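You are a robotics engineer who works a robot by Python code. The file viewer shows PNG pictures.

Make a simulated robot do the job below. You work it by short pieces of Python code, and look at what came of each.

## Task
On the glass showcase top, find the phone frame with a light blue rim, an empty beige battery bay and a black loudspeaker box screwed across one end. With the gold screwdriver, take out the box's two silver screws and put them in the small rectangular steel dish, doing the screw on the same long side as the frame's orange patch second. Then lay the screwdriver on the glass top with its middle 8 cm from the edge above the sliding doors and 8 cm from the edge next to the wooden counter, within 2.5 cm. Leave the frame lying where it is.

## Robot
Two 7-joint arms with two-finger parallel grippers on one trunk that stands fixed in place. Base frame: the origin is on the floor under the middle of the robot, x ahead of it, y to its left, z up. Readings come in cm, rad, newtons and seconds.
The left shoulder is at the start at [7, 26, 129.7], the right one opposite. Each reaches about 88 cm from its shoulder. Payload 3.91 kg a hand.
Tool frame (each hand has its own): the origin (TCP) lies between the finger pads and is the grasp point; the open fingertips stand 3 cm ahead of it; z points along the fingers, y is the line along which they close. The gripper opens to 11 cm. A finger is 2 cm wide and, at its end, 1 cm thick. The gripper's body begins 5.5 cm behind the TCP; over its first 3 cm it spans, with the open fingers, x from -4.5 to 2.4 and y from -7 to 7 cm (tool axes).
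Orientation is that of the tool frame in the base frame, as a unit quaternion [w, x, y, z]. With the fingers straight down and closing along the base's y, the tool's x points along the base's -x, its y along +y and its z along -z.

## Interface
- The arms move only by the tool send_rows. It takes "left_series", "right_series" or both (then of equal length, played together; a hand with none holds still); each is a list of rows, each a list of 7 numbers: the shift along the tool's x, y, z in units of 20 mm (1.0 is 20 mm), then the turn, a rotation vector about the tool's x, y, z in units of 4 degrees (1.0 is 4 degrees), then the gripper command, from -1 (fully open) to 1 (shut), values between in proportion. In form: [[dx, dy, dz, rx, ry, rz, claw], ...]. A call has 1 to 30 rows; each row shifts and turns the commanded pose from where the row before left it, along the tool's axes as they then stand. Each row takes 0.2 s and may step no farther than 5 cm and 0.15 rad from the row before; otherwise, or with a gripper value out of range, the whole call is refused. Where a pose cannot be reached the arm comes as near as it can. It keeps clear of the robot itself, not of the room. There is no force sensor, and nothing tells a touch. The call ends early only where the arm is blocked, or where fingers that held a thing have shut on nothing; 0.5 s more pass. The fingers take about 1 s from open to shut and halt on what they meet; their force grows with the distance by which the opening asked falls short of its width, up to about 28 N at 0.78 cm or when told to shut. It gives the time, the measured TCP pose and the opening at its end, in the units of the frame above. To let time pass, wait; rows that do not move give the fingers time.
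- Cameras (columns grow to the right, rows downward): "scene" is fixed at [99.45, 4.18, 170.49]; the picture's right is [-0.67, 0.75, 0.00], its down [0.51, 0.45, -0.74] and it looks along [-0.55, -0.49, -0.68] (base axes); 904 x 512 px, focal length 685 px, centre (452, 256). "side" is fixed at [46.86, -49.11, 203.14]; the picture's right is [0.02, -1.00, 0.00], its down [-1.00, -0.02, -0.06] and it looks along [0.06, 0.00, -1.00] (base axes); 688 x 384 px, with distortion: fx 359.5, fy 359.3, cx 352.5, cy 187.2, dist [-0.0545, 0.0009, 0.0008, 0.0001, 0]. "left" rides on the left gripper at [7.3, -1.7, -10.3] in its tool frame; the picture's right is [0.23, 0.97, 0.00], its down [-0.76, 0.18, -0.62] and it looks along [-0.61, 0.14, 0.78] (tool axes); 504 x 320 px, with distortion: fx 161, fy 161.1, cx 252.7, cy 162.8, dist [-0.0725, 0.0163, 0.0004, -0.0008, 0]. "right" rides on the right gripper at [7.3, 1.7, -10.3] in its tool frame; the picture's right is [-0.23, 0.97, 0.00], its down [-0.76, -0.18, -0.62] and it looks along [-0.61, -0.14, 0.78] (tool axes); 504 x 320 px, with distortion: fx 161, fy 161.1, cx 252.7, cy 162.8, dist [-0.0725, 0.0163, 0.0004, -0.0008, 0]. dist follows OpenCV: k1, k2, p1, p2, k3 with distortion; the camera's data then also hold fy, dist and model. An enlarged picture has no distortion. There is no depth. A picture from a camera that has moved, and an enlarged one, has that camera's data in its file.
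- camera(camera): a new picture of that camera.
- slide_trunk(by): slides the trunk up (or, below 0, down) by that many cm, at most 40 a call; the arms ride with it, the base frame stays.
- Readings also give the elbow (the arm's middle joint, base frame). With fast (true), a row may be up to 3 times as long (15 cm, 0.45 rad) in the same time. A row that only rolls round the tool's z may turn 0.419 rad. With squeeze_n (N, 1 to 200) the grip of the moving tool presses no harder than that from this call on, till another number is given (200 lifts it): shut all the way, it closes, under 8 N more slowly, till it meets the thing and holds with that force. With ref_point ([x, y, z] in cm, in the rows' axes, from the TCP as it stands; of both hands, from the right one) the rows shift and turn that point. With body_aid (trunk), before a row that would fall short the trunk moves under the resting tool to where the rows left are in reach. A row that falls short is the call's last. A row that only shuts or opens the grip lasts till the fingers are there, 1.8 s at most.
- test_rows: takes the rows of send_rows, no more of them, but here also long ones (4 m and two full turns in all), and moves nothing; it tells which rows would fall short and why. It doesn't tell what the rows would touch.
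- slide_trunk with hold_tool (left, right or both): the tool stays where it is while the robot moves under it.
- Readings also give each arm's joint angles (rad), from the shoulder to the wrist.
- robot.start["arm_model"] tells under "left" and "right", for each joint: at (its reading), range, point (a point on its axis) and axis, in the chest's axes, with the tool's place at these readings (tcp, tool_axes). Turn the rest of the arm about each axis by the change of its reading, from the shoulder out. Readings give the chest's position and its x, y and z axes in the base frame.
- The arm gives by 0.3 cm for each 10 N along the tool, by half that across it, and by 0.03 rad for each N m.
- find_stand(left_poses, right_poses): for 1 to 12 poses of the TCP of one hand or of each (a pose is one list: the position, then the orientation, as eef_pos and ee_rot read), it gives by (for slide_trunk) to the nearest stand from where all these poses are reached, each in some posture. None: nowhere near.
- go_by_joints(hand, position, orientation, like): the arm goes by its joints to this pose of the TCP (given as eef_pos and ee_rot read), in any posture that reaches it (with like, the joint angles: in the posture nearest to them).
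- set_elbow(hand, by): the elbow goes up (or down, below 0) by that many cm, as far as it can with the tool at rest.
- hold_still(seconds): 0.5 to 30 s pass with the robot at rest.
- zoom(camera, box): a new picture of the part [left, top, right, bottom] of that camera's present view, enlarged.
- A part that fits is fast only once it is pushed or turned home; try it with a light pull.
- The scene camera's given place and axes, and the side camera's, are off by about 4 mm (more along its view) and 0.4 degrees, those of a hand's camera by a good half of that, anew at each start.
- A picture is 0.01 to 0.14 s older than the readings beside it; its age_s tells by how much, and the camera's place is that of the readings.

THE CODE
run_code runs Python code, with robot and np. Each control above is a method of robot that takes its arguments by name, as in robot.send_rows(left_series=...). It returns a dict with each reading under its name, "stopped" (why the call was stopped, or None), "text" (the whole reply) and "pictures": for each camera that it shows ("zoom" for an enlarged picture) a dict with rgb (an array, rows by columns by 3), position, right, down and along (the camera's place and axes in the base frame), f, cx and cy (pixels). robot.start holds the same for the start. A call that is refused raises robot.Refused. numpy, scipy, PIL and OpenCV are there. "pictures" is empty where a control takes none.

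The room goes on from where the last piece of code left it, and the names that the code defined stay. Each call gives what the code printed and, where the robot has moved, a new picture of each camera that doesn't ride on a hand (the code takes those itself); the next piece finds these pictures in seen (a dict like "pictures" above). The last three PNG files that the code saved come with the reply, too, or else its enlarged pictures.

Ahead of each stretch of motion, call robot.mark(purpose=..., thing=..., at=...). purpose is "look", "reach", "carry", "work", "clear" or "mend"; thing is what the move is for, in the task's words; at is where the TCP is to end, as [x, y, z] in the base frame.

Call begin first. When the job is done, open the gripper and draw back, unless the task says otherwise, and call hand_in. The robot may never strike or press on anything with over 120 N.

Request:
begin()

```text
The code runs in /workdir/runs/start0.
time: 0.0
left_eef_pos: [45.04, -7.64, 125.05]
left_ee_rot: [0.0, 0.0, 1.0, 0.0]
left_grip_width: 11.0
left_joint angles: [2.541, -0.269, -2.227, 1.566, -0.548, 0.923, -2.693]
left_elbow: [28.72, 13.52, 158.1]
right_eef_pos: [37.25, -44.34, 115.16]
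right_ee_rot: [0.0, 0.0, 1.0, 0.0]
right_grip_width: 11.02
right_joint angles: [-0.361, 2.183, 0.326, 2.248, -1.119, 0.372, 2.546]
right_elbow: [17.51, -56.27, 149.8]
trunk travel left (down, up): [-80.7, 13.3]
chest position: [-0.0, -0.1, 129.56]
chest axes: [[1.0, 0.0002, -0.0001], [-0.0002, 1.0, 0.0003], [0.0001, -0.0003, 1.0]]
at 0 s; pictures: scene, side
```

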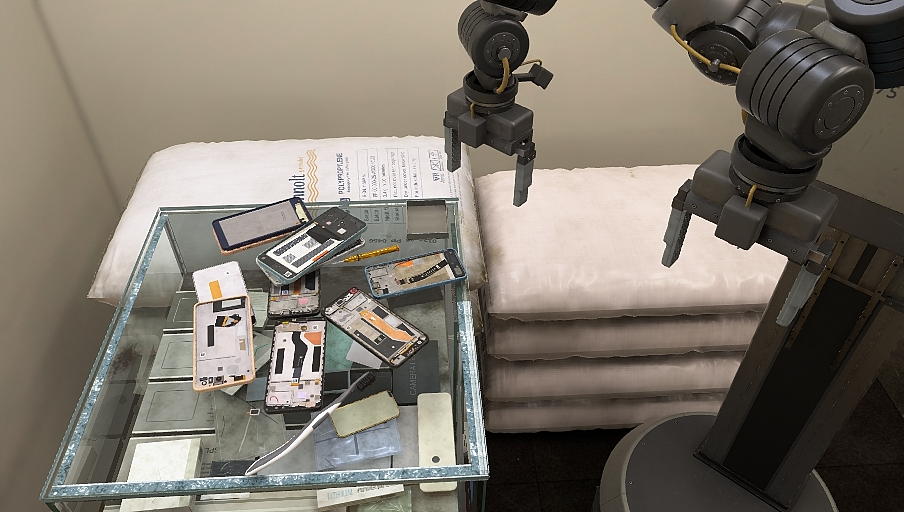

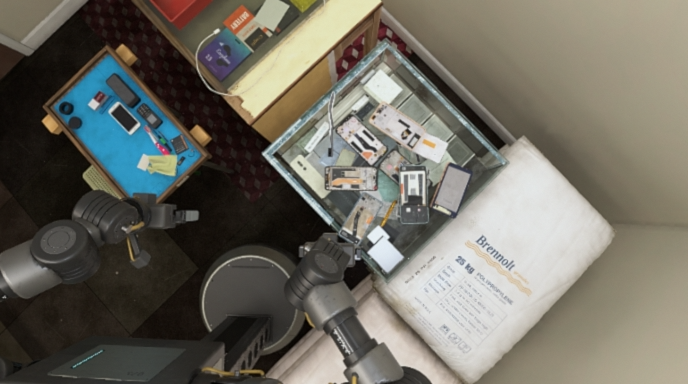

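```python
print(robot.start.keys())
print(robot.start['arm_model'])
for k,v in robot.start['pictures'].items():
    print(k,{a:b for a,b in v.items() if a!='rgb'})
r=robot.zoom(camera='scene',box=[320,180,490,310])
print(r['text'])
print({a:b for a,b in r['pictures']['zoom'].items() if a!='rgb'}, r['pictures']['zoom']['rgb'].shape)
r2=robot.zoom(camera='side',box=[325,180,425,280])
r3=robot.zoom(camera='side',box=[240,20,520,290])
```

```text
dict_keys(['stopped', 'text', 'time', 'left_eef_pos', 'left_ee_rot', 'left_grip_width', 'left_joint angles', 'left_elbow', 'right_eef_pos', 'right_ee_rot', 'right_grip_width', 'right_joint angles', 'right_elbow', 'trunk travel left (down, up)', 'chest position', 'chest axes', 'pictures', 'arm_model'])
{'left': {'at': [2.54085, -0.26913, -2.22704, 1.56539, -0.54838, 0.92398, -2.69252], 'range': [[-1.15192, 2.96706], [-0.40143, 2.56563], [-2.56563, 2.56563], [0.03491, 2.51327], [-1.46608, 1.46608], [-2.00713, 2.00713], [-3.00197, 3.00197]], 'point': [[6.98, 18.81, 0.0], [6.98, 26.05, 0.0], [13.17, 23.03, 9.03], [28.79, 13.63, 28.49], [39.46, -4.94, 19.04], [45.04, -7.63, 14.37], [45.04, -7.63, 8.87]], 'axis': [[0.0, -1.0, 0.0003], [-0.825, 0.0002, 0.5651], [-0.5448, 0.2656, -0.7954], [0.7453, 0.5881, -0.3141], [-0.5427, 0.2615, -0.7982], [0.4341, 0.9009, -0.0001], [-0.0002, 0.0002, 1.0]], 'slides': [False, False, False, False, False, False, False], 'tcp': [45.04, -7.63, -4.63], 'tool_axes': [[-1.0, 0.0, -0.0002], [0.0, 1.0, -0.0002], [0.0002, -0.0002, -1.0]]}, 'right': {'at': [-0.36181, 2.18411, 0.3269, 2.24764, -1.11841, 0.3721, 2.54713], 'range': [[-1.15192, 2.96706], [-0.40143, 2.56563], [-2.56563, 2.56563], [0.03491, 2.51327], [-1.46608, 1.46608], [-2.00713, 2.00713], [-3.00197, 3.00197]], 'point': [[6.98, -18.74, 0.01], [6.98, -25.98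, 0.02], [9.29, -35.26, 6.13], [17.72, -56.35, 20.12], [34.86, -42.74, 11.8], [37.2, -44.32, 4.57], [37.2, -44.32, -0.93]], 'axis': [[0.0, -1.0, 0.0003], [-0.9353, 0.0001, 0.3538], [0.2036, -0.8176, 0.5385], [-0.0263, 0.5453, 0.8378], [0.7717, -0.5217, 0.3638], [0.56, 0.8285, 0.0], [0.0002, -0.0001, -1.0]], 'slides': [False, False, False, False, False, False, False], 'tcp': [37.2, -44.32, -14.43], 'tool_axes': [[-1.0, 0.0, -0.0002], [0.0, 1.0, -0.0001], [0.0002, -0.0001, -1.0]]}}
scene {'position': array([ 99.45,   4.18, 170.49]), 'right': array([-0.6662,  0.7458,  0.    ]), 'down': array([ 0.5056,  0.4516, -0.7352]), 'along': array([-0.5483, -0.4897, -0.6779]), 'f': 684.6, 'cx': 452.0, 'cy': 256.0, 'age_s': 0.101}
right {'position': array([ 29.87, -42.73, 125.46]), 'right': array([2.271e-01, 9.739e-01, 4.000e-04]), 'down': array([ 0.7615, -0.1778,  0.6233]), 'along': array([ 0.6071, -0.1413, -0.7819]), 'f': 161.0, 'cx': 252.7, 'cy': 162.8, 'fy': 161.1, 'dist': array([-0.0725,  0.0163,  0.0004, -0.0008,  0.    ]), 'model': 'radial', 'age_s': 0.103}
left {'position': array([ 37.87,  -9.38, 135.27]), 'right': array([-0.2272,  0.9738, -0.    ]), 'down': array([0.7616, 0.1777, 0.6233]), 'along': array([ 0.607 ,  0.1416, -0.782 ]), 'f': 161.0, 'cx': 252.7, 'cy': 162.8, 'fy': 161.1, 'dist': array([-0.0725,  0.0163,  0.0004, -0.0008,  0.    ]), 'model': 'radial', 'age_s': 0.096}
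side {'position': array([ 46.86, -49.11, 203.14]), 'right': array([ 0.018 , -0.9998,  0.    ]), 'down': array([-0.998 , -0.018 , -0.0613]), 'along': array([ 0.0613,  0.0011, -0.9981]), 'f': 359.5, 'cx': 352.5, 'cy': 187.2, 'fy': 359.3, 'dist': array([-0.0545,  0.0009,  0.0008,  0.0001,  0.    ]), 'model': 'radial', 'age_s': 0.093}
3.94 times; it has an f, cx and cy of its own
{'position': array([ 99.45,   4.18, 170.49]), 'right': array([-0.6662,  0.7458,  0.    ]), 'down': array([ 0.5056,  0.4516, -0.7352]), 'along': array([-0.5483, -0.4897, -0.6779]), 'f': 2696.1, 'cx': 637.1, 'cy': 299.3, 'age_s': 0.101} (512, 904, 3)
at 0 s; pictures: 002_zoom.png, 003_zoom.png, 004_zoom.png
```

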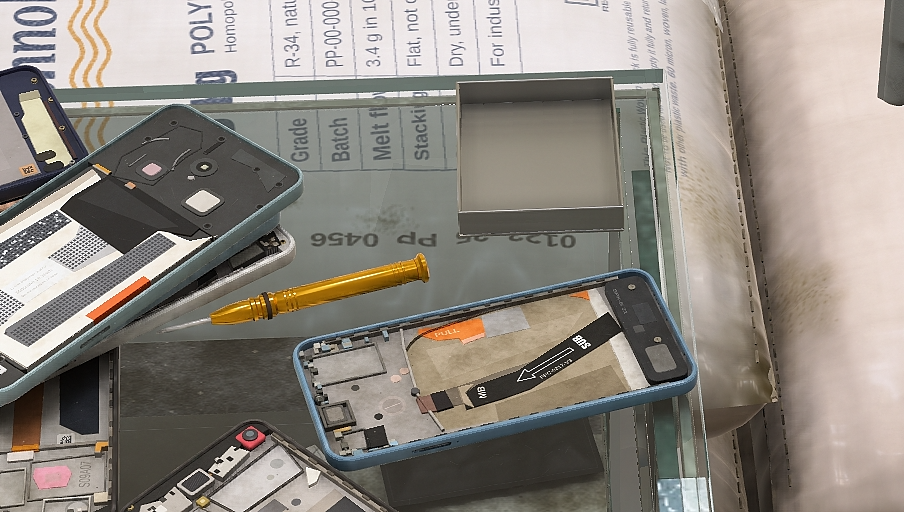

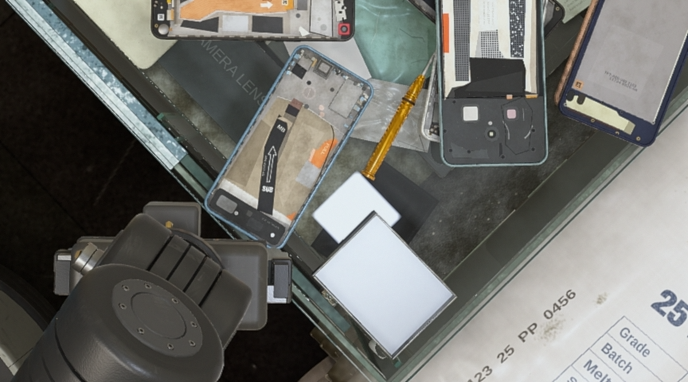

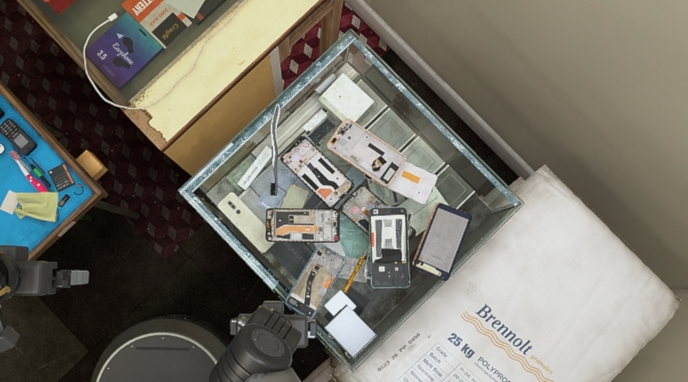

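```python
import cv2, os
from PIL import Image
from scipy.spatial.transform import Rotation as Rot
def save(p,name,scale=1):
    im=Image.fromarray(p['rgb'] if isinstance(p,dict) else p)
    if scale!=1: im=im.resize((int(im.width*scale),int(im.height*scale)),Image.LANCZOS)
    im.save(name)
def Z(cam,box):
    return robot.zoom(camera=cam,box=list(map(float,box)))['pictures']['zoom']
def C(cam):
    return robot.camera(camera=cam)['pictures'][cam]
def ray(p,u,v):
    fy=p.get('fy',p['f'])
    if 'dist' in p and p['dist'] is not None:
        K=np.array([[p['f'],0,p['cx']],[0,fy,p['cy']],[0,0,1]])
        x,y=cv2.undistortPoints(np.array([[[u,v]]],float),K,np.array(p['dist'],float)).ravel()
    else:
        x=(u-p['cx'])/p['f'];y=(v-p['cy'])/fy
    d=x*np.array(p['right'])+y*np.array(p['down'])+np.array(p['along'])
    return np.array(p['position'],float),d/np.linalg.norm(d)
def onz(p,u,v,z):
    o,d=ray(p,u,v); return o+d*(z-o[2])/d[2]
def proj(p,X):
    X=np.array(X,float)-p['position']
    c=np.array([X@p['right'],X@p['down'],X@p['along']])
    fy=p.get('fy',p['f'])
    if 'dist' in p and p['dist'] is not None:
        K=np.array([[p['f'],0,p['cx']],[0,fy,p['cy']],[0,0,1]])
        return cv2.projectPoints(c.reshape(1,3),np.zeros(3),np.zeros(3),K,np.array(p['dist'],float))[0].ravel()
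    return np.array([p['cx']+p['f']*c[0]/c[2],p['cy']+fy*c[1]/c[2]])
def tri(*obs):
    A=np.zeros((3,3));b=np.zeros(3);rs=[]
    for p,u,v in obs:
        o,d=ray(p,u,v);M=np.eye(3)-np.outer(d,d);A+=M;b+=M@o;rs.append((o,M))
    X=np.linalg.solve(A,b)
    return X,[round(float(np.linalg.norm(M@(X-o))),3) for o,M in rs]
np.set_printoptions(precision=3,suppress=True,linewidth=150)
R0=C('right');L0=C('left')
save(R0,'a.png',2)
sc1=Z('scene',[400,235,490,295]); save(sc1,'b.png')
sd1=Z('side',[335,205,395,255]); save(sd1,'c.png',1.5)
```

```text
at 0 s; pictures: a.png, b.png, c.png
```

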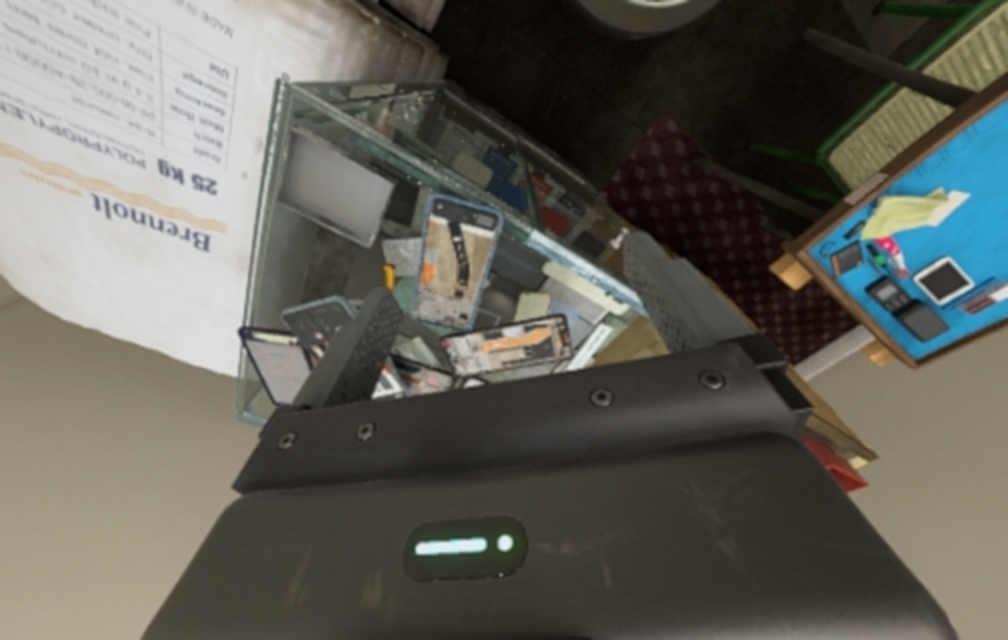

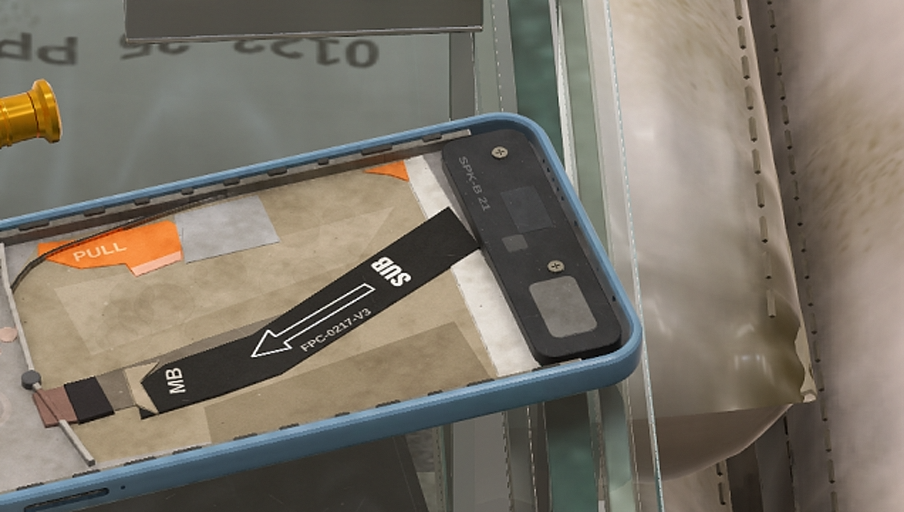

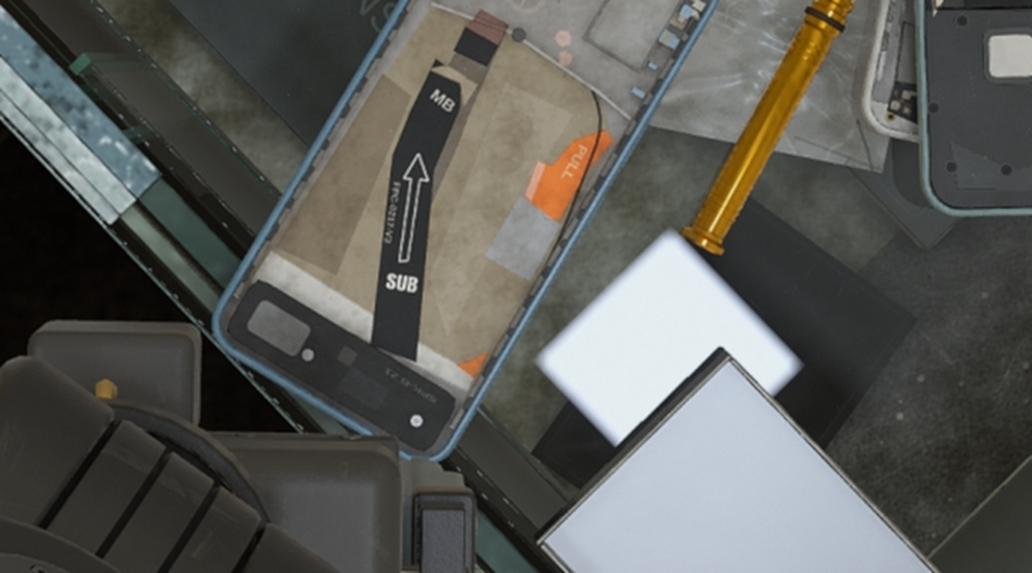

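```python
sc2=Z('scene',[325,232,405,277]); save(sc2,'a.png')
sd2=Z('side',[365,188,415,232]); save(sd2,'b.png',1.5)
sc3=Z('scene',[440,248,470,275]); save(sc3,'c.png')
for p in (sc1,sd1,sc2,sd2,sc3): print(p['f'],p['cx'],p['cy'],p['rgb'].shape,p.get('fy'),p.get('dist'))
print(tri((sc1,499.5,152),(sd1,416.5/1.5,421/1.5)))
print(tri((sc1,555.5,266),(sd1,307.5/1.5,355/1.5)))
```

```text
5841.6 511.7 179.2 (512, 904, 3) None None
2740.1 248.3 -135.7 (382, 688, 3) None None
7735.6 1435.1 272.9 (512, 904, 3) None None
3114.0 18.5 -7.1 (382, 688, 3) None None
10953.1 404.0 168.0 (512, 904, 3) None None
(array([ 37.522, -50.786,  94.896]), [0.492, 0.492])
(array([ 39.176, -47.9  ,  94.878]), [0.485, 0.485])
at 0 s; pictures: a.png, b.png, c.png
```

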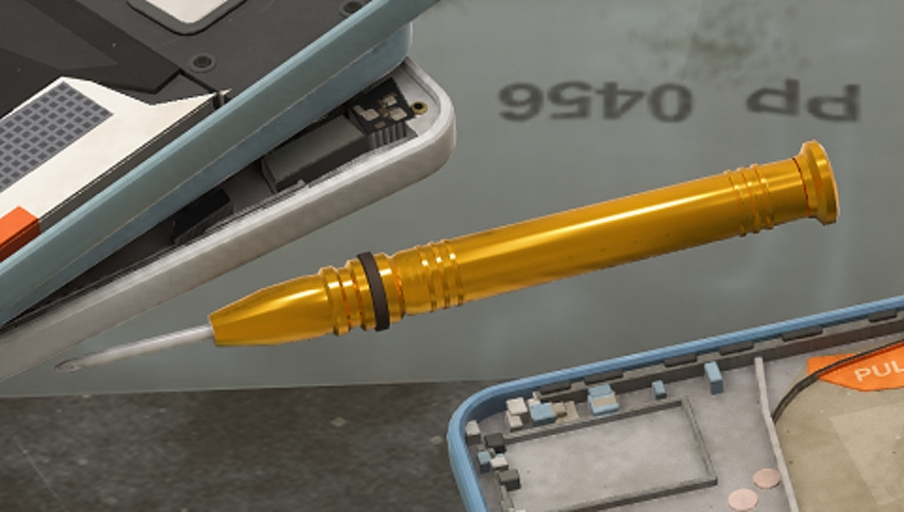

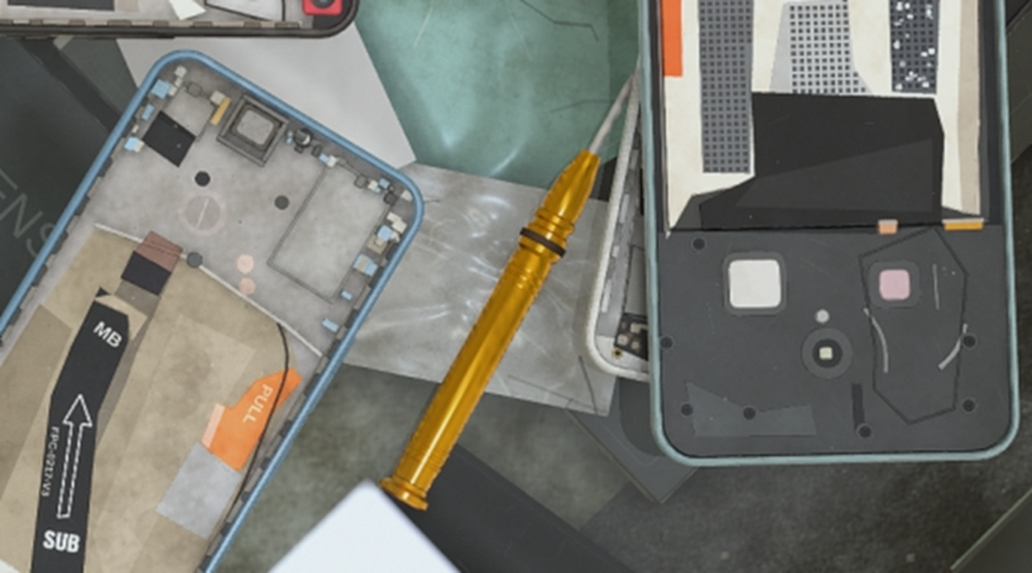

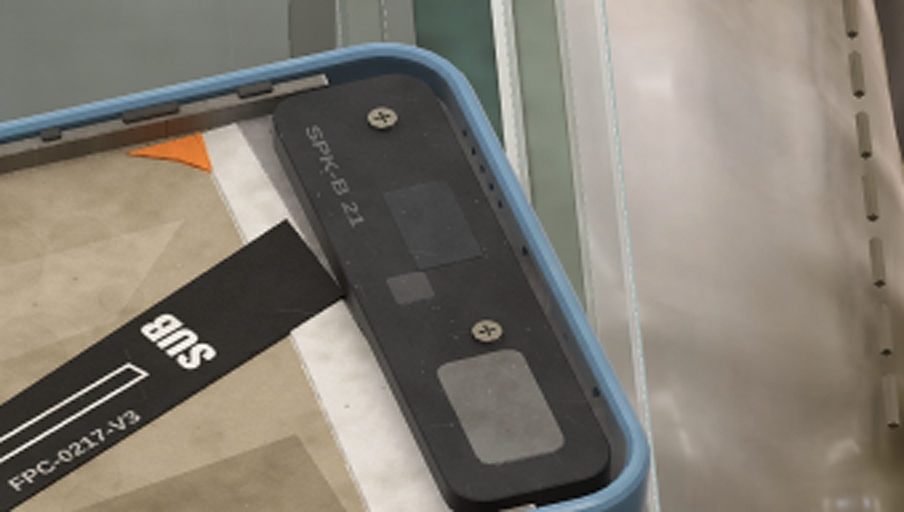

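```python
g1=Z('scene',[430,100,550,215]); save(g1,'a.png')
g2=Z('scene',[650,165,850,335]); save(g2,'b.png')
g3=Z('left',[90,90,400,250]); save(g3,'c.png',2)
```

```text
at 0 s; pictures: a.png, b.png, c.png
```

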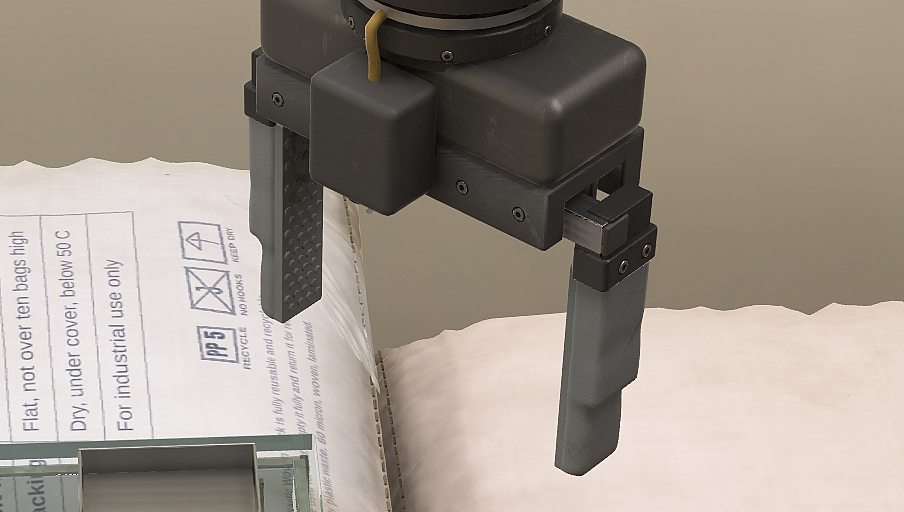

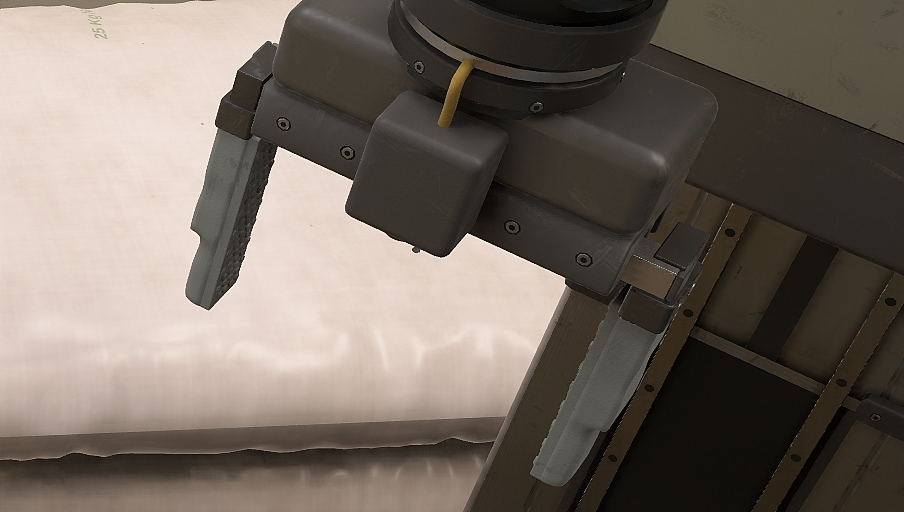

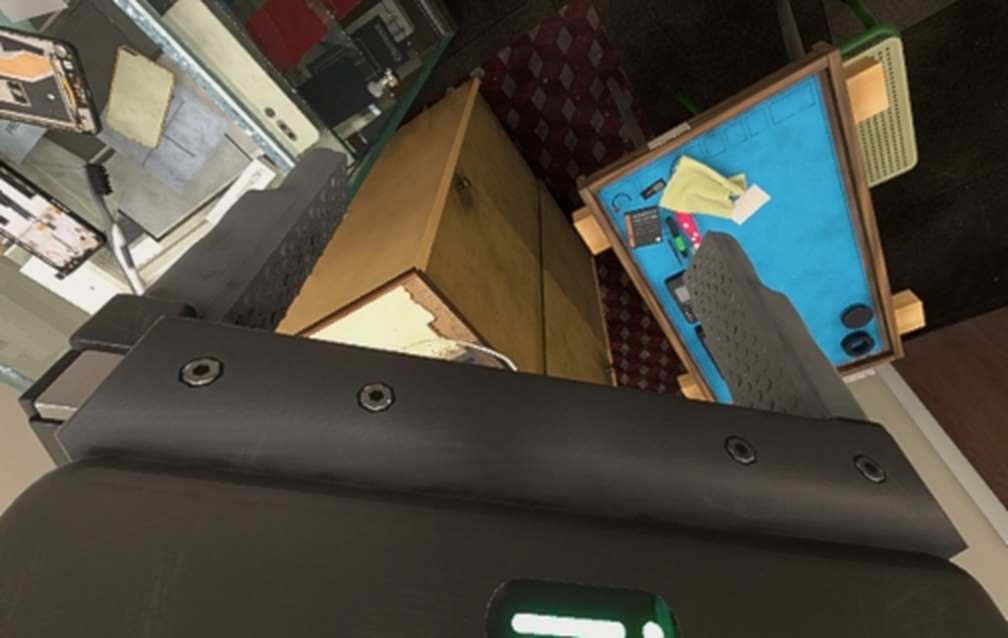

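```python
rz1=Z('right',[180,92,264,145]); save(rz1,'a.png',2)
rz2=Z('right',[125,30,225,130]); save(rz2,'b.png',2)
save(L0,'c.png',2)
for p in (rz1,rz2): print(p['f'],p['cx'],p['cy'],p['rgb'].shape,p['position'],p['along'])
print(proj(L0,[39,-48,94.9]))
```

```text
934.4 435.2 422.3 (319, 504, 3) [ 29.87 -42.73 125.46] [ 0.607 -0.141 -0.782]
466.4 491.1 414.3 (319, 504, 3) [ 29.87 -42.73 125.46] [ 0.607 -0.141 -0.782]
[ 38.009 -13.441]
at 0 s; pictures: a.png, b.png, c.png
```

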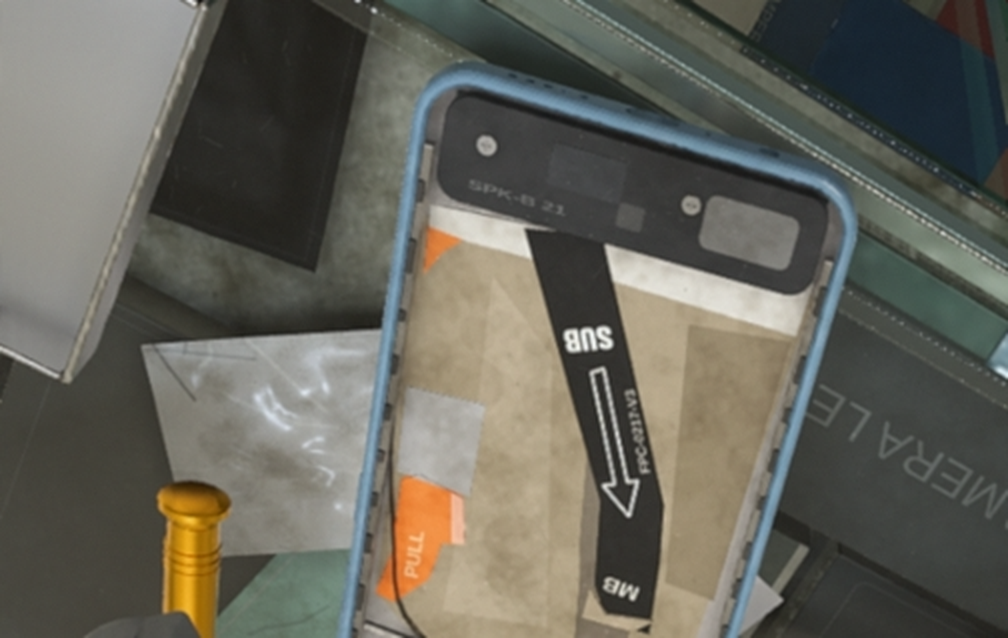

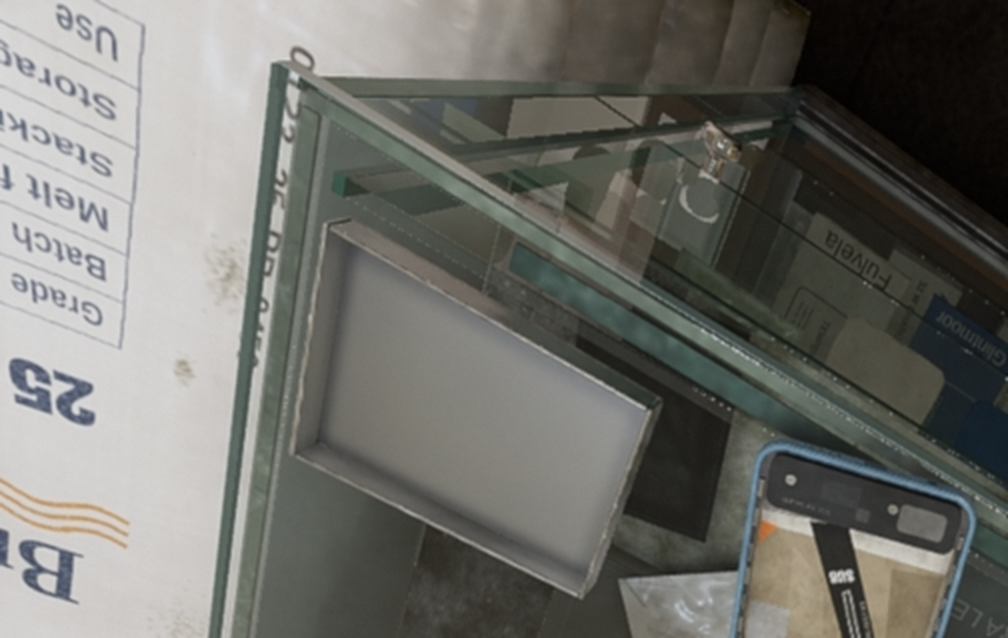

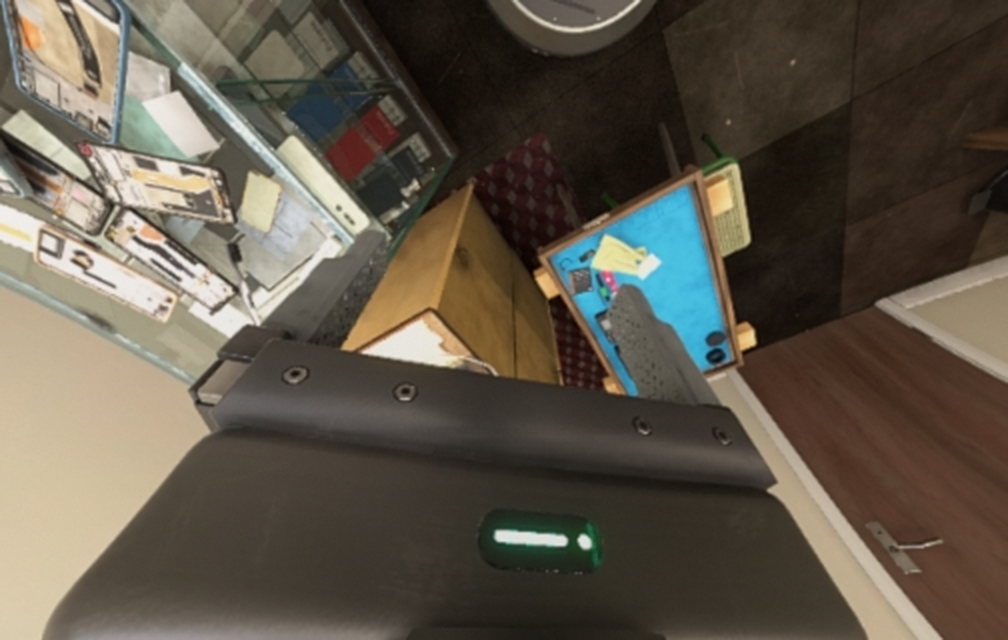

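```python
S0=robot.start['pictures']['scene'];D0=robot.start['pictures']['side']
sB=[(sc1,499.5,152),(sd1,416.5/1.5,421/1.5),(rz1,486/2,145.5/2)]
sA=[(sc1,555.5,266),(sd1,307.5/1.5,355/1.5),(rz1,691.5/2,205.5/2)]
for s in (sA,sB):
    print(tri(*s),tri(s[0],s[2]),tri(s[1],s[2]))
print('collet',tri((sc2,214,329),(sd2,591/1.5,153/1.5)))
print('ring',tri((sc2,374,291),(sd2,542/1.5,243/1.5)))
print('cap',tri((sc2,820,182),(sd2,404/1.5,496/1.5)),tri((sc2,820,182),(rz1,194/2,503/2)))
k1=Z('scene',[430,440,510,500]); save(k1,'a.png')
k2=Z('side',[250,120,330,190]); save(k2,'b.png',1.5)
k3=Z('scene',[395,190,470,245]); save(k3,'c.png')
```

```text
(array([ 39.441, -47.853,  95.317]), [0.399, 0.642, 0.287]) (array([ 39.765, -48.023,  95.163]), [0.003, 0.003]) (array([ 39.02 , -47.605,  97.459]), [0.014, 0.014])
(array([ 37.786, -50.736,  95.327]), [0.404, 0.648, 0.288]) (array([ 38.094, -50.939,  95.146]), [0.007, 0.007]) (array([ 37.436, -50.361,  97.47 ]), [0.055, 0.055])
collet (array([ 50.336, -62.475,  94.678]), [0.513, 0.513])
ring (array([ 48.235, -61.375,  94.655]), [0.525, 0.525])
cap (array([ 42.317, -58.243,  94.691]), [0.507, 0.507]) (array([ 42.943, -58.345,  95.054]), [0.036, 0.036])
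at 0 s; pictures: a.png, b.png, c.png
```

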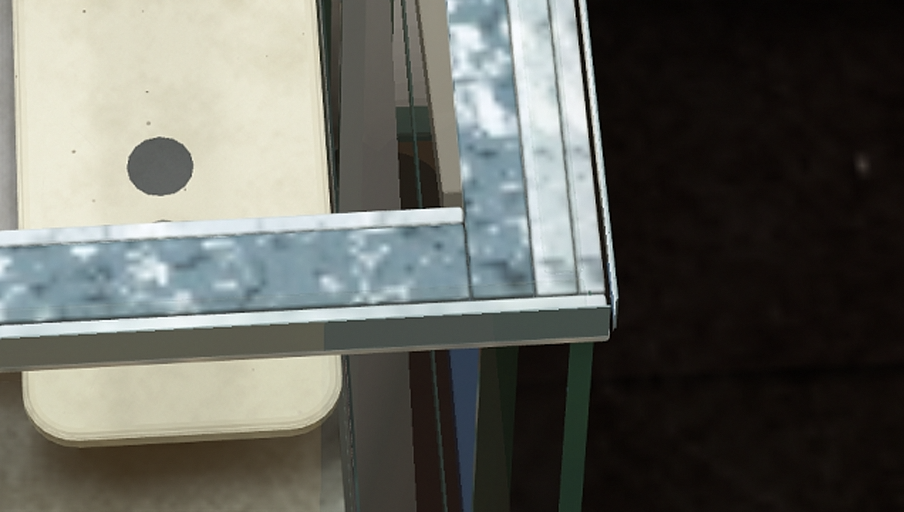

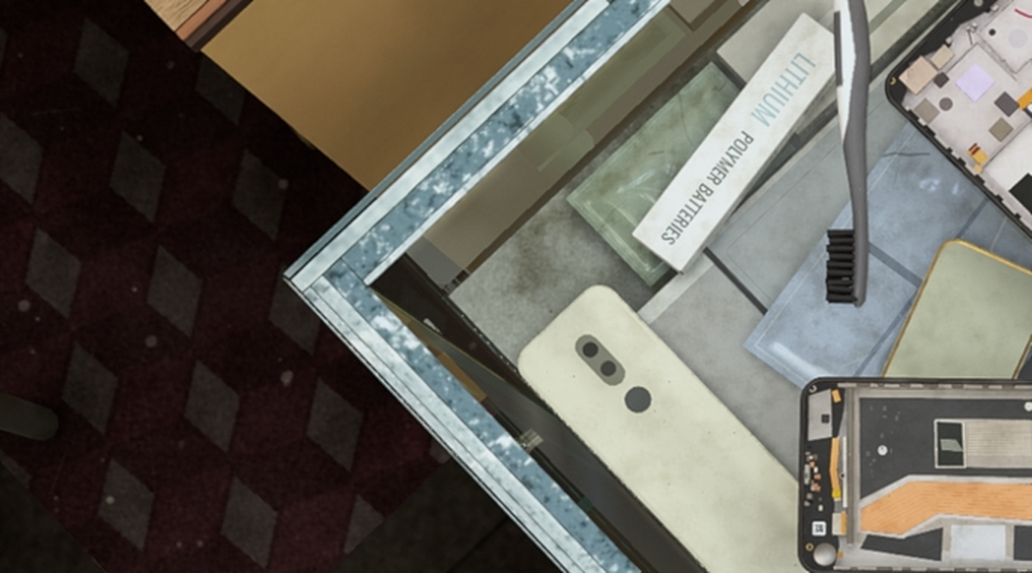

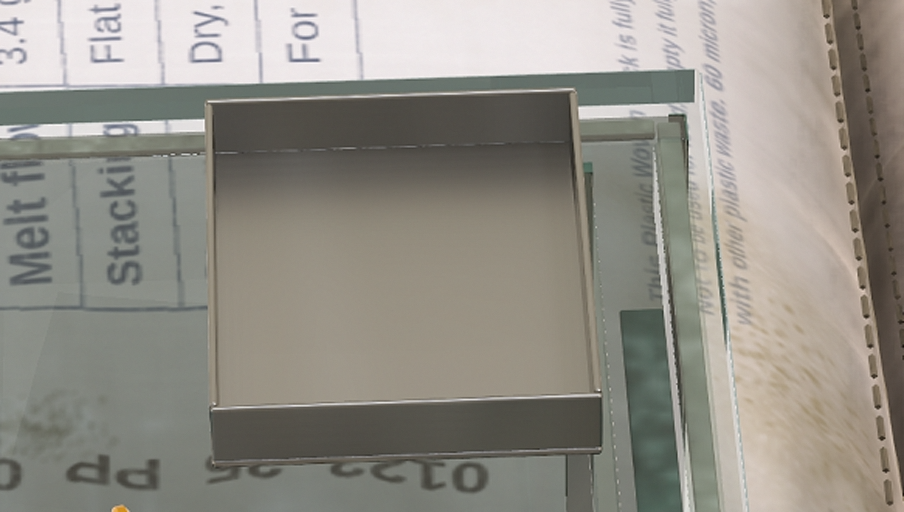

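```python
import time
SZ={'scene':(904,512),'side':(688,384),'left':(504,320),'right':(504,320)}
def Zat(cam,X,zf=6,base=None):
    base=base if base is not None else C(cam)
    u,v=proj(base,X);W,H=SZ[cam];w=W/zf/2;h=H/zf/2
    u=np.clip(u,w,W-w);v=np.clip(v,h,H-h)
    p=Z(cam,[u-w,v-h,u+w,v+h]);p['cam']=cam;return p
def projN(p,X):
    X=X-p['position'];c=np.stack([X@p['right'],X@p['down'],X@p['along']],-1)
    return np.stack([p['cx']+p['f']*c[...,0]/c[...,2],p['cy']+p['f']*c[...,1]/c[...,2]],-1)
def ortho(p,ctr,half,res):
    n=int(2*half/res);g=(np.arange(n)-(n-1)/2)*res
    X=np.stack([ctr[0]-g[:,None]+0*g[None,:],ctr[1]-g[None,:]+0*g[:,None],np.full((n,n),ctr[2])],-1)
    uv=projN(p,X).astype(np.float32)
    return cv2.remap(p['rgb'],uv[...,0]-0.5,uv[...,1]-0.5,cv2.INTER_CUBIC),X
t=time.time()
ctr=np.array([44,-52,95.])
ims=[]
for cam,b in (('scene',S0),('side',D0),('right',R0),('left',L0)):
    p=Zat(cam,ctr,5,b);ims.append(ortho(p,ctr,9,0.04)[0])
print(time.time()-t)
save(np.vstack([np.hstack(ims[:2]),np.hstack(ims[2:])]),'a.png')
```

```text
2.2039260864257812
at 0 s; pictures: a.png
```

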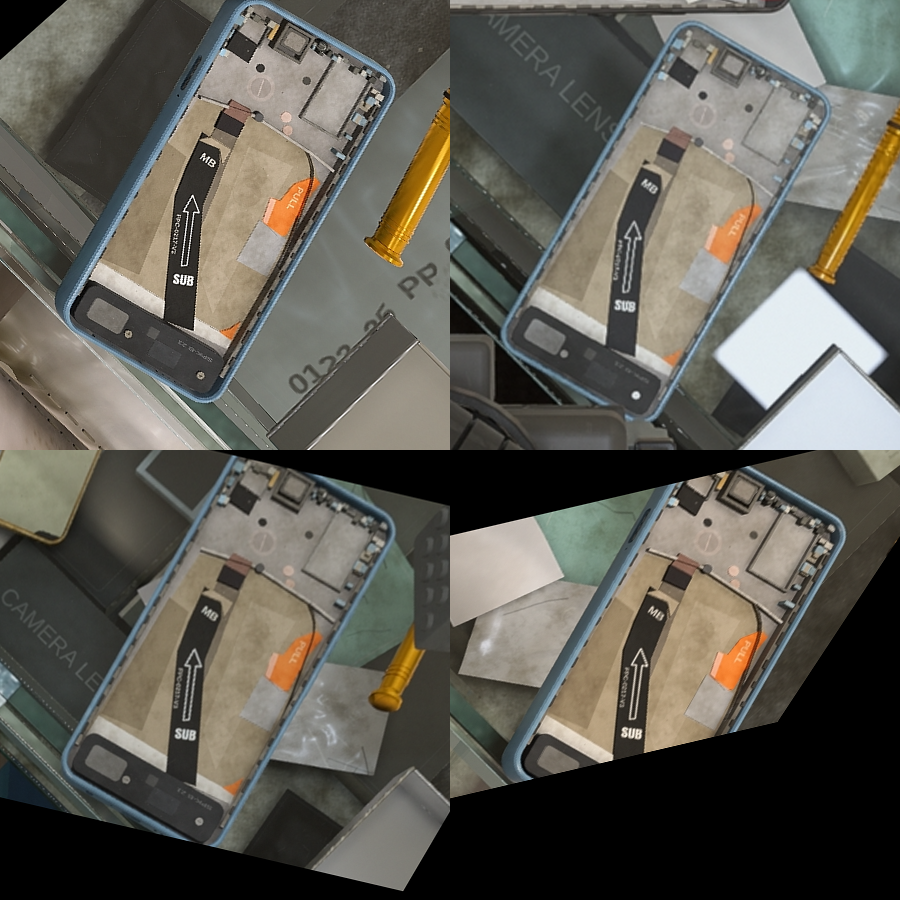

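```python
def gray(a):
    g=cv2.cvtColor(a,cv2.COLOR_RGB2GRAY).astype(np.float32);return cv2.GaussianBlur(g,(0,0),1.2)
def ncc(gr,go,pt,h=14,s=45,off=(0,0)):
    x,y=pt;T=gr[y-h:y+h+1,x-h:x+h+1]
    x0=max(0,x+off[0]-h-s);y0=max(0,y+off[1]-h-s)
    W=go[y0:y+off[1]+h+s+1,x0:x+off[0]+h+s+1]
    if T.shape!=(2*h+1,2*h+1) or min(W.shape)<2*h+5: return None
    m=cv2.matchTemplate(W,T,cv2.TM_CCOEFF_NORMED);j,i=np.unravel_index(np.argmax(m),m.shape)
    if not(0<i<m.shape[1]-1 and 0<j<m.shape[0]-1): return None
    di=0.5*(m[j,i-1]-m[j,i+1])/(m[j,i-1]-2*m[j,i]+m[j,i+1]);dj=0.5*(m[j-1,i]-m[j+1,i])/(m[j-1,i]-2*m[j,i]+m[j+1,i])
    return x0+i+di+h,y0+j+dj+h,m[j,i]
def o2w(ctr,half,res,x,y):
    n=int(2*half/res);return np.array([ctr[0]-(y-(n-1)/2)*res,ctr[1]-(x-(n-1)/2)*res,ctr[2]])
regs=[onz(S0,415,273,95),onz(S0,375,325,95),onz(S0,297,365,95),onz(S0,223,343,95.3),onz(S0,312,245,96.5),onz(S0,293,300,95),onz(S0,440,470,94.4),onz(S0,140,487,94.4),onz(S0,468,350,94.4)]
tracks=[]
for ri,ctr in enumerate(regs):
    ps={cam:Zat(cam,ctr,5,b) for cam,b in (('scene',S0),('side',D0),('right',R0),('left',L0))}
    gs={c:gray(ortho(p,ctr,9,0.04)[0]) for c,p in ps.items()}
    pts=cv2.goodFeaturesToTrack(gs['scene'],70,0.03,14,blockSize=9).reshape(-1,2).astype(int)
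    n=0
    for pt in pts:
        tr={'scene':(ps['scene'],projN(ps['scene'],o2w(ctr,9,0.04,*pt)))}
        for c in ('side','right','left'):
            m=ncc(gs['scene'],gs[c],pt,s=20,off=(-12,25) if c=='side' else (0,0))
            if m and m[2]>0.88: tr[c]=(ps[c],projN(ps[c],o2w(ctr,9,0.04,m[0],m[1])))
        if len(tr)>=3 or (len(tr)==2 and 'side' in tr): tracks.append((ri,tr));n+=1
    print(ri,ctr,n,{c:sum(1 for r_,t_ in tracks if r_==ri and c in t_) for c in ps})
```

```text
0 [ 45.259 -52.077  95.   ] 25 {'scene': 25, 'side': 25, 'right': 22, 'left': 18}
1 [ 57.046 -48.83   95.   ] 48 {'scene': 48, 'side': 47, 'right': 39, 'left': 44}
2 [ 69.351 -51.529  95.   ] 46 {'scene': 46, 'side': 46, 'right': 0, 'left': 26}
3 [ 73.988 -62.281  95.3  ] 45 {'scene': 45, 'side': 45, 'right': 0, 'left': 34}
4 [ 52.775 -67.964  96.5  ] 11 {'scene': 11, 'side': 11, 'right': 5, 'left': 0}
5 [ 61.861 -61.809  95.   ] 32 {'scene': 32, 'side': 28, 'right': 13, 'left': 25}
6 [ 67.716 -26.132  94.4  ] 8 {'scene': 8, 'side': 8, 'right': 0, 'left': 0}
7 [ 93.362 -51.468  94.4  ] 14 {'scene': 14, 'side': 14, 'right': 0, 'left': 0}
8 [ 51.145 -35.901  94.4  ] 41 {'scene': 41, 'side': 41, 'right': 5, 'left': 13}
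at 0 s; pictures: 057_zoom.png, 058_zoom.png, 059_zoom.png
```

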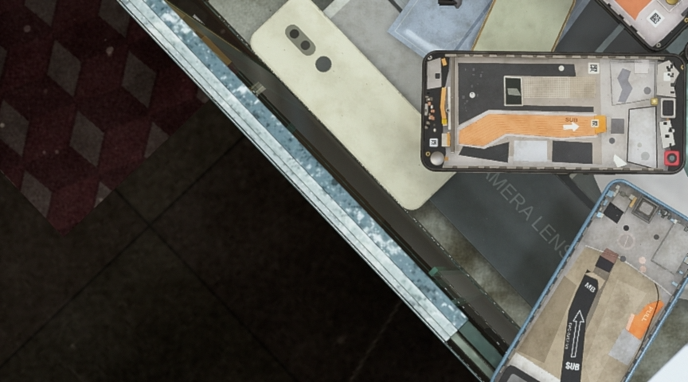

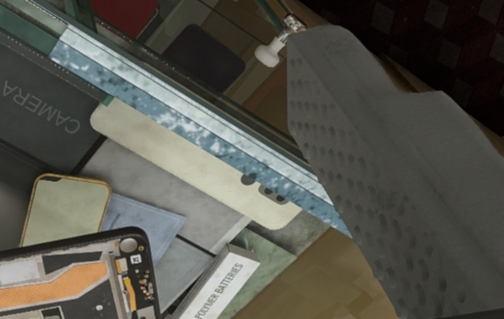

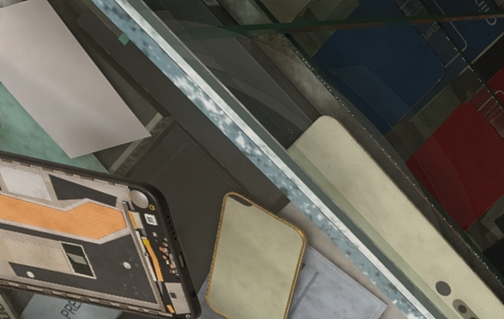

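```python
def Rq(q): return Rot.from_quat([q[1],q[2],q[3],q[0]]).as_matrix()
def qR(R):
    x,y,z,w=Rot.from_matrix(R).as_quat();return [float(w),float(x),float(y),float(z)]
ST=robot.start
def pose(r,h): return np.array(r[h+'_eef_pos'],float),Rq(r[h+'_ee_rot'])
def Zpx(cam,u,v,zf=6):
    W,H=SZ[cam];w=W/zf/2;h=H/zf/2
    u=np.clip(u,w,W-w);v=np.clip(v,h,H-h)
    p=Z(cam,[u-w,v-h,u+w,v+h]);p['cam']=cam;return p
def reproj(p,u,v,q):
    o,d=ray(p,u,v);return proj(q,o+d*50)
def crop(p,u,v,h=40,s=3):
    M=np.array([[1/s,0,u-0.5-(h*s-0.5)/s],[0,1/s,v-0.5-(h*s-0.5)/s]])
    im=cv2.warpAffine(p['rgb'],M,(int(2*h*s),int(2*h*s)),flags=cv2.INTER_CUBIC|cv2.WARP_INVERSE_MAP).copy()
    c=int(h*s)
    for a in range(0,2*c,6):
        im[c,a]=(255,0,0);im[a,c]=(255,0,0)
    return im
bolts=[]
for cam,hand,src,pts in (('scene','right',g1,[(277.5,100),(461.5,187.5),(518.5,214.5)]),('scene','left',g2,[(283,124.5),(347,153.5),(512,227.5),(583,260)]),
   ('right','right',R0,[(287/2,441/2),(365.5/2,431/2),(601.5/2,397/2),(711/2,380/2)]),('left','left',L0,[(294/2,375/2),(405/2,392/2),(643/2,426/2),(722/2,435.5/2)])):
    for u,v in pts:
        uu,vv=reproj(src,u,v,S0) if cam=='scene' else (u,v)
        p=Zpx(cam,uu,vv);bolts.append([cam,hand,p,reproj(src,u,v,p)])
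cr=[crop(b[2],*b[3]) for b in bolts];cr.insert(3,cr[0]*0)
save(np.vstack([np.hstack(cr[i*4:i*4+4]) for i in range(4)]),'a.png')
```

```text
at 0 s; pictures: a.png
```

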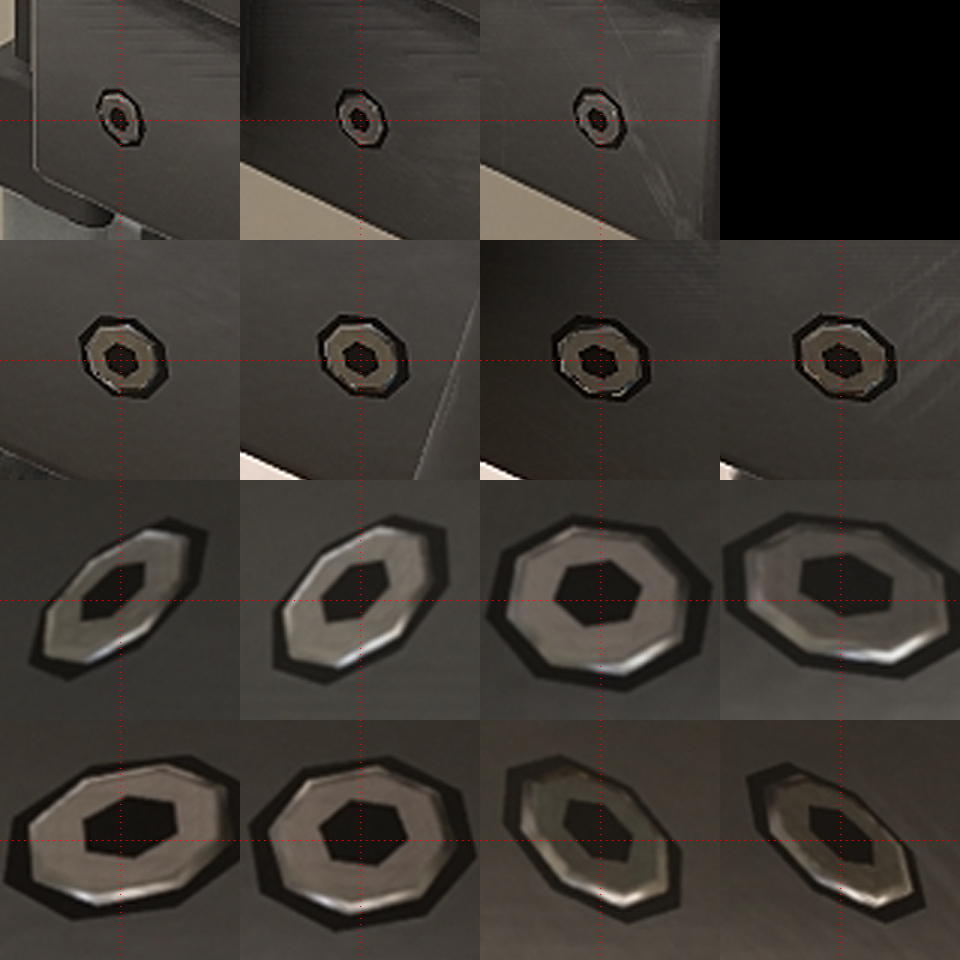

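```python
from scipy.optimize import least_squares
from scipy import ndimage as ndi
def darkblob(p,u,v,h=30):
    g=cv2.cvtColor(p['rgb'],cv2.COLOR_RGB2GRAY).astype(float);g=ndi.gaussian_filter(g,0.6)
    x,y=int(u),int(v);w=g[y-h:y+h,x-h:x+h]
    c=w[h-2:h+3,h-2:h+3];j,i=np.unravel_index(np.argmin(c),c.shape);j+=h-2;i+=h-2
    l,_=ndi.label(w<c.min()+20);cy,cx=ndi.center_of_mass(l==l[j,i])
    return np.array([x-h+cx+0.5,y-h+cy+0.5])
for b in bolts:
    n=darkblob(b[2],*b[3]);print(n-b[3],end=' ');b.append(n)
print()
bidx=[0,2,3,0,1,2,3,0,1,2,3,0,1,2,3]
CAMS=['scene','side','right','left']
def adj(p,d):
    # d: shift (cm) and turn (rad) in the camera's own axes
    A=np.stack([p['right'],p['down'],p['along']],1);U,_,Vt=np.linalg.svd(A);A=U@Vt
    q=dict(p);q['position']=p['position']+A@d[:3];B=A@Rot.from_rotvec(d[3:]).as_matrix()
    q['right'],q['down'],q['along']=B.T;return q
base0={'scene':S0,'side':D0,'right':R0,'left':L0}
def nrm(p,uv): 
    d=np.array([(uv[0]-p['cx'])/p['f'],(uv[1]-p['cy'])/p['f'],1]);return d/np.linalg.norm(d)
N=len(tracks);DIR=np.zeros((N,4,3));MK=np.zeros((N,4))
for i,(ri,tr) in enumerate(tracks):
    for j,c in enumerate(CAMS):
        if c in tr: DIR[i,j]=nrm(*tr[c]);MK[i,j]=1
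def res(x,full=False):
    cs=[adj(base0[c],x[6*j:6*j+6]) for j,c in enumerate(CAMS)]
    O=np.array([c['position'] for c in cs]);A=np.array([np.stack([c['right'],c['down'],c['along']],1) for c in cs])
    d=np.einsum('jab,njb->nja',A,DIR);M=(np.eye(3)-d[...,:,None]*d[...,None,:])*MK[...,None,None]
    X=np.linalg.solve(M.sum(1),np.einsum('njab,jb->na',M,O)[...,None])[...,0]
    e=np.einsum('njab,njb->nja',M,X[:,None]-O[None])
    if full: return X,e
    en=np.linalg.norm(e,axis=(1,2))/0.015
    r=[(e/0.015/np.sqrt(1+en**2/4)[:,None,None]).ravel()]
    xm,xp,y1,y2,bz=x[24:29]
    for b,k in zip(bolts,bidx):
        j=CAMS.index(b[0]);P,R=pose(ST,b[1]);dh=x[29:35] if b[1]=='right' else x[35:41]
        Xb=P+dh[:3]+R@Rot.from_rotvec(dh[3:]).as_matrix()@np.array([xm if b[0]=='scene' else xp,[-y2,-y1,y1,y2][k],bz])
        dd=A[j]@nrm(b[2],b[4]);r.append(np.cross(dd,Xb-O[j])/0.015)
    for j,c in enumerate(CAMS):
        s=np.array([.3,.3,.5,.005,.005,.005])*(1 if j<2 else 0.55);r.append(x[6*j:6*j+6]/s)
    r.append([(xm+xp)/0.03]);r.append(x[29:41]/np.tile([.05,.05,.05,.002,.002,.002],2))
    return np.concatenate(r)
x0=np.zeros(41);x0[24:29]=[-2,2,3,5,-6.5];x0[7]=-0.9
sol=least_squares(res,x0,x_scale=np.r_[np.tile([1,1,1,.01,.01,.01],4),np.ones(5),np.tile([1,1,1,.01,.01,.01],2)])
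x=sol.x;sd=np.sqrt(np.diag(np.linalg.inv(sol.jac.T@sol.jac)))
np.set_printoptions(precision=4)
for j,c in enumerate(CAMS): print(c,x[6*j:6*j+6],sd[6*j:6*j+6])
print(x[24:29],sd[24:29]);print(x[29:])
X,e=res(x,True);en=np.linalg.norm(e,axis=(1,2));print(np.percentile(en,[25,50,75,90]))
ris=np.array([t[0] for t in tracks])
for ri in range(9): print(ri,np.percentile(X[(ris==ri)&(en<0.04),2],[10,50,90]))
CAL={c:x[6*j:6*j+6].copy() for j,c in enumerate(CAMS)}
```

```text
[-0.351 -0.426] [-0.105  0.13 ] [-0.793  0.039] [0.605 0.074] [ 0.31  -0.248] [-0.443  0.608] [0.784 0.477] [-2.338 -2.762] [-1.527 -2.753] [-0.616 -2.096] [ 2.096 -4.872] [ 3.549 -4.316] [ 1.303 -2.257] [-0.732 -3.071] [ 0.45  -1.493] 
scene [ 0.1735 -0.3757  0.6116  0.0002  0.0025 -0.0017] [0.1005 0.1407 0.1546 0.0012 0.0012 0.0013]
side [-0.0337 -0.0297  0.005   0.0045  0.0016 -0.0029] [0.1435 0.1318 0.1797 0.0015 0.0014 0.0011]
right [ 0.1667 -0.1192 -0.1361  0.0023 -0.0018  0.002 ] [0.0472 0.0913 0.1136 0.0015 0.0012 0.0011]
left [ 0.0748 -0.1313 -0.2824  0.0009 -0.0014  0.0005] [0.0463 0.0892 0.112  0.0015 0.0011 0.001 ]
[-2.3539  2.3476  2.5216  4.5958 -6.3461] [0.0226 0.0226 0.0084 0.0115 0.1402]
[ 0.0182 -0.0247  0.0119 -0.0005  0.0003 -0.0006  0.0168  0.0072 -0.0119 -0.0005  0.     -0.0008]
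[0.0061 0.0121 0.0247 0.0618]
0 [95.2802 95.2964 95.3155]
1 [95.2773 95.3111 95.5805]
2 [95.287  95.3472 95.5694]
3 [95.3487 95.5873 95.9086]
4 [96.2457 96.2857 97.8823]
5 [95.2876 95.5671 95.8874]
6 [93.9154 93.9246 95.058 ]
7 [93.9225 93.9459 93.9663]
8 [93.8702 93.8896 95.5161]
at 0 s; pictures: none, as the robot has not moved
```

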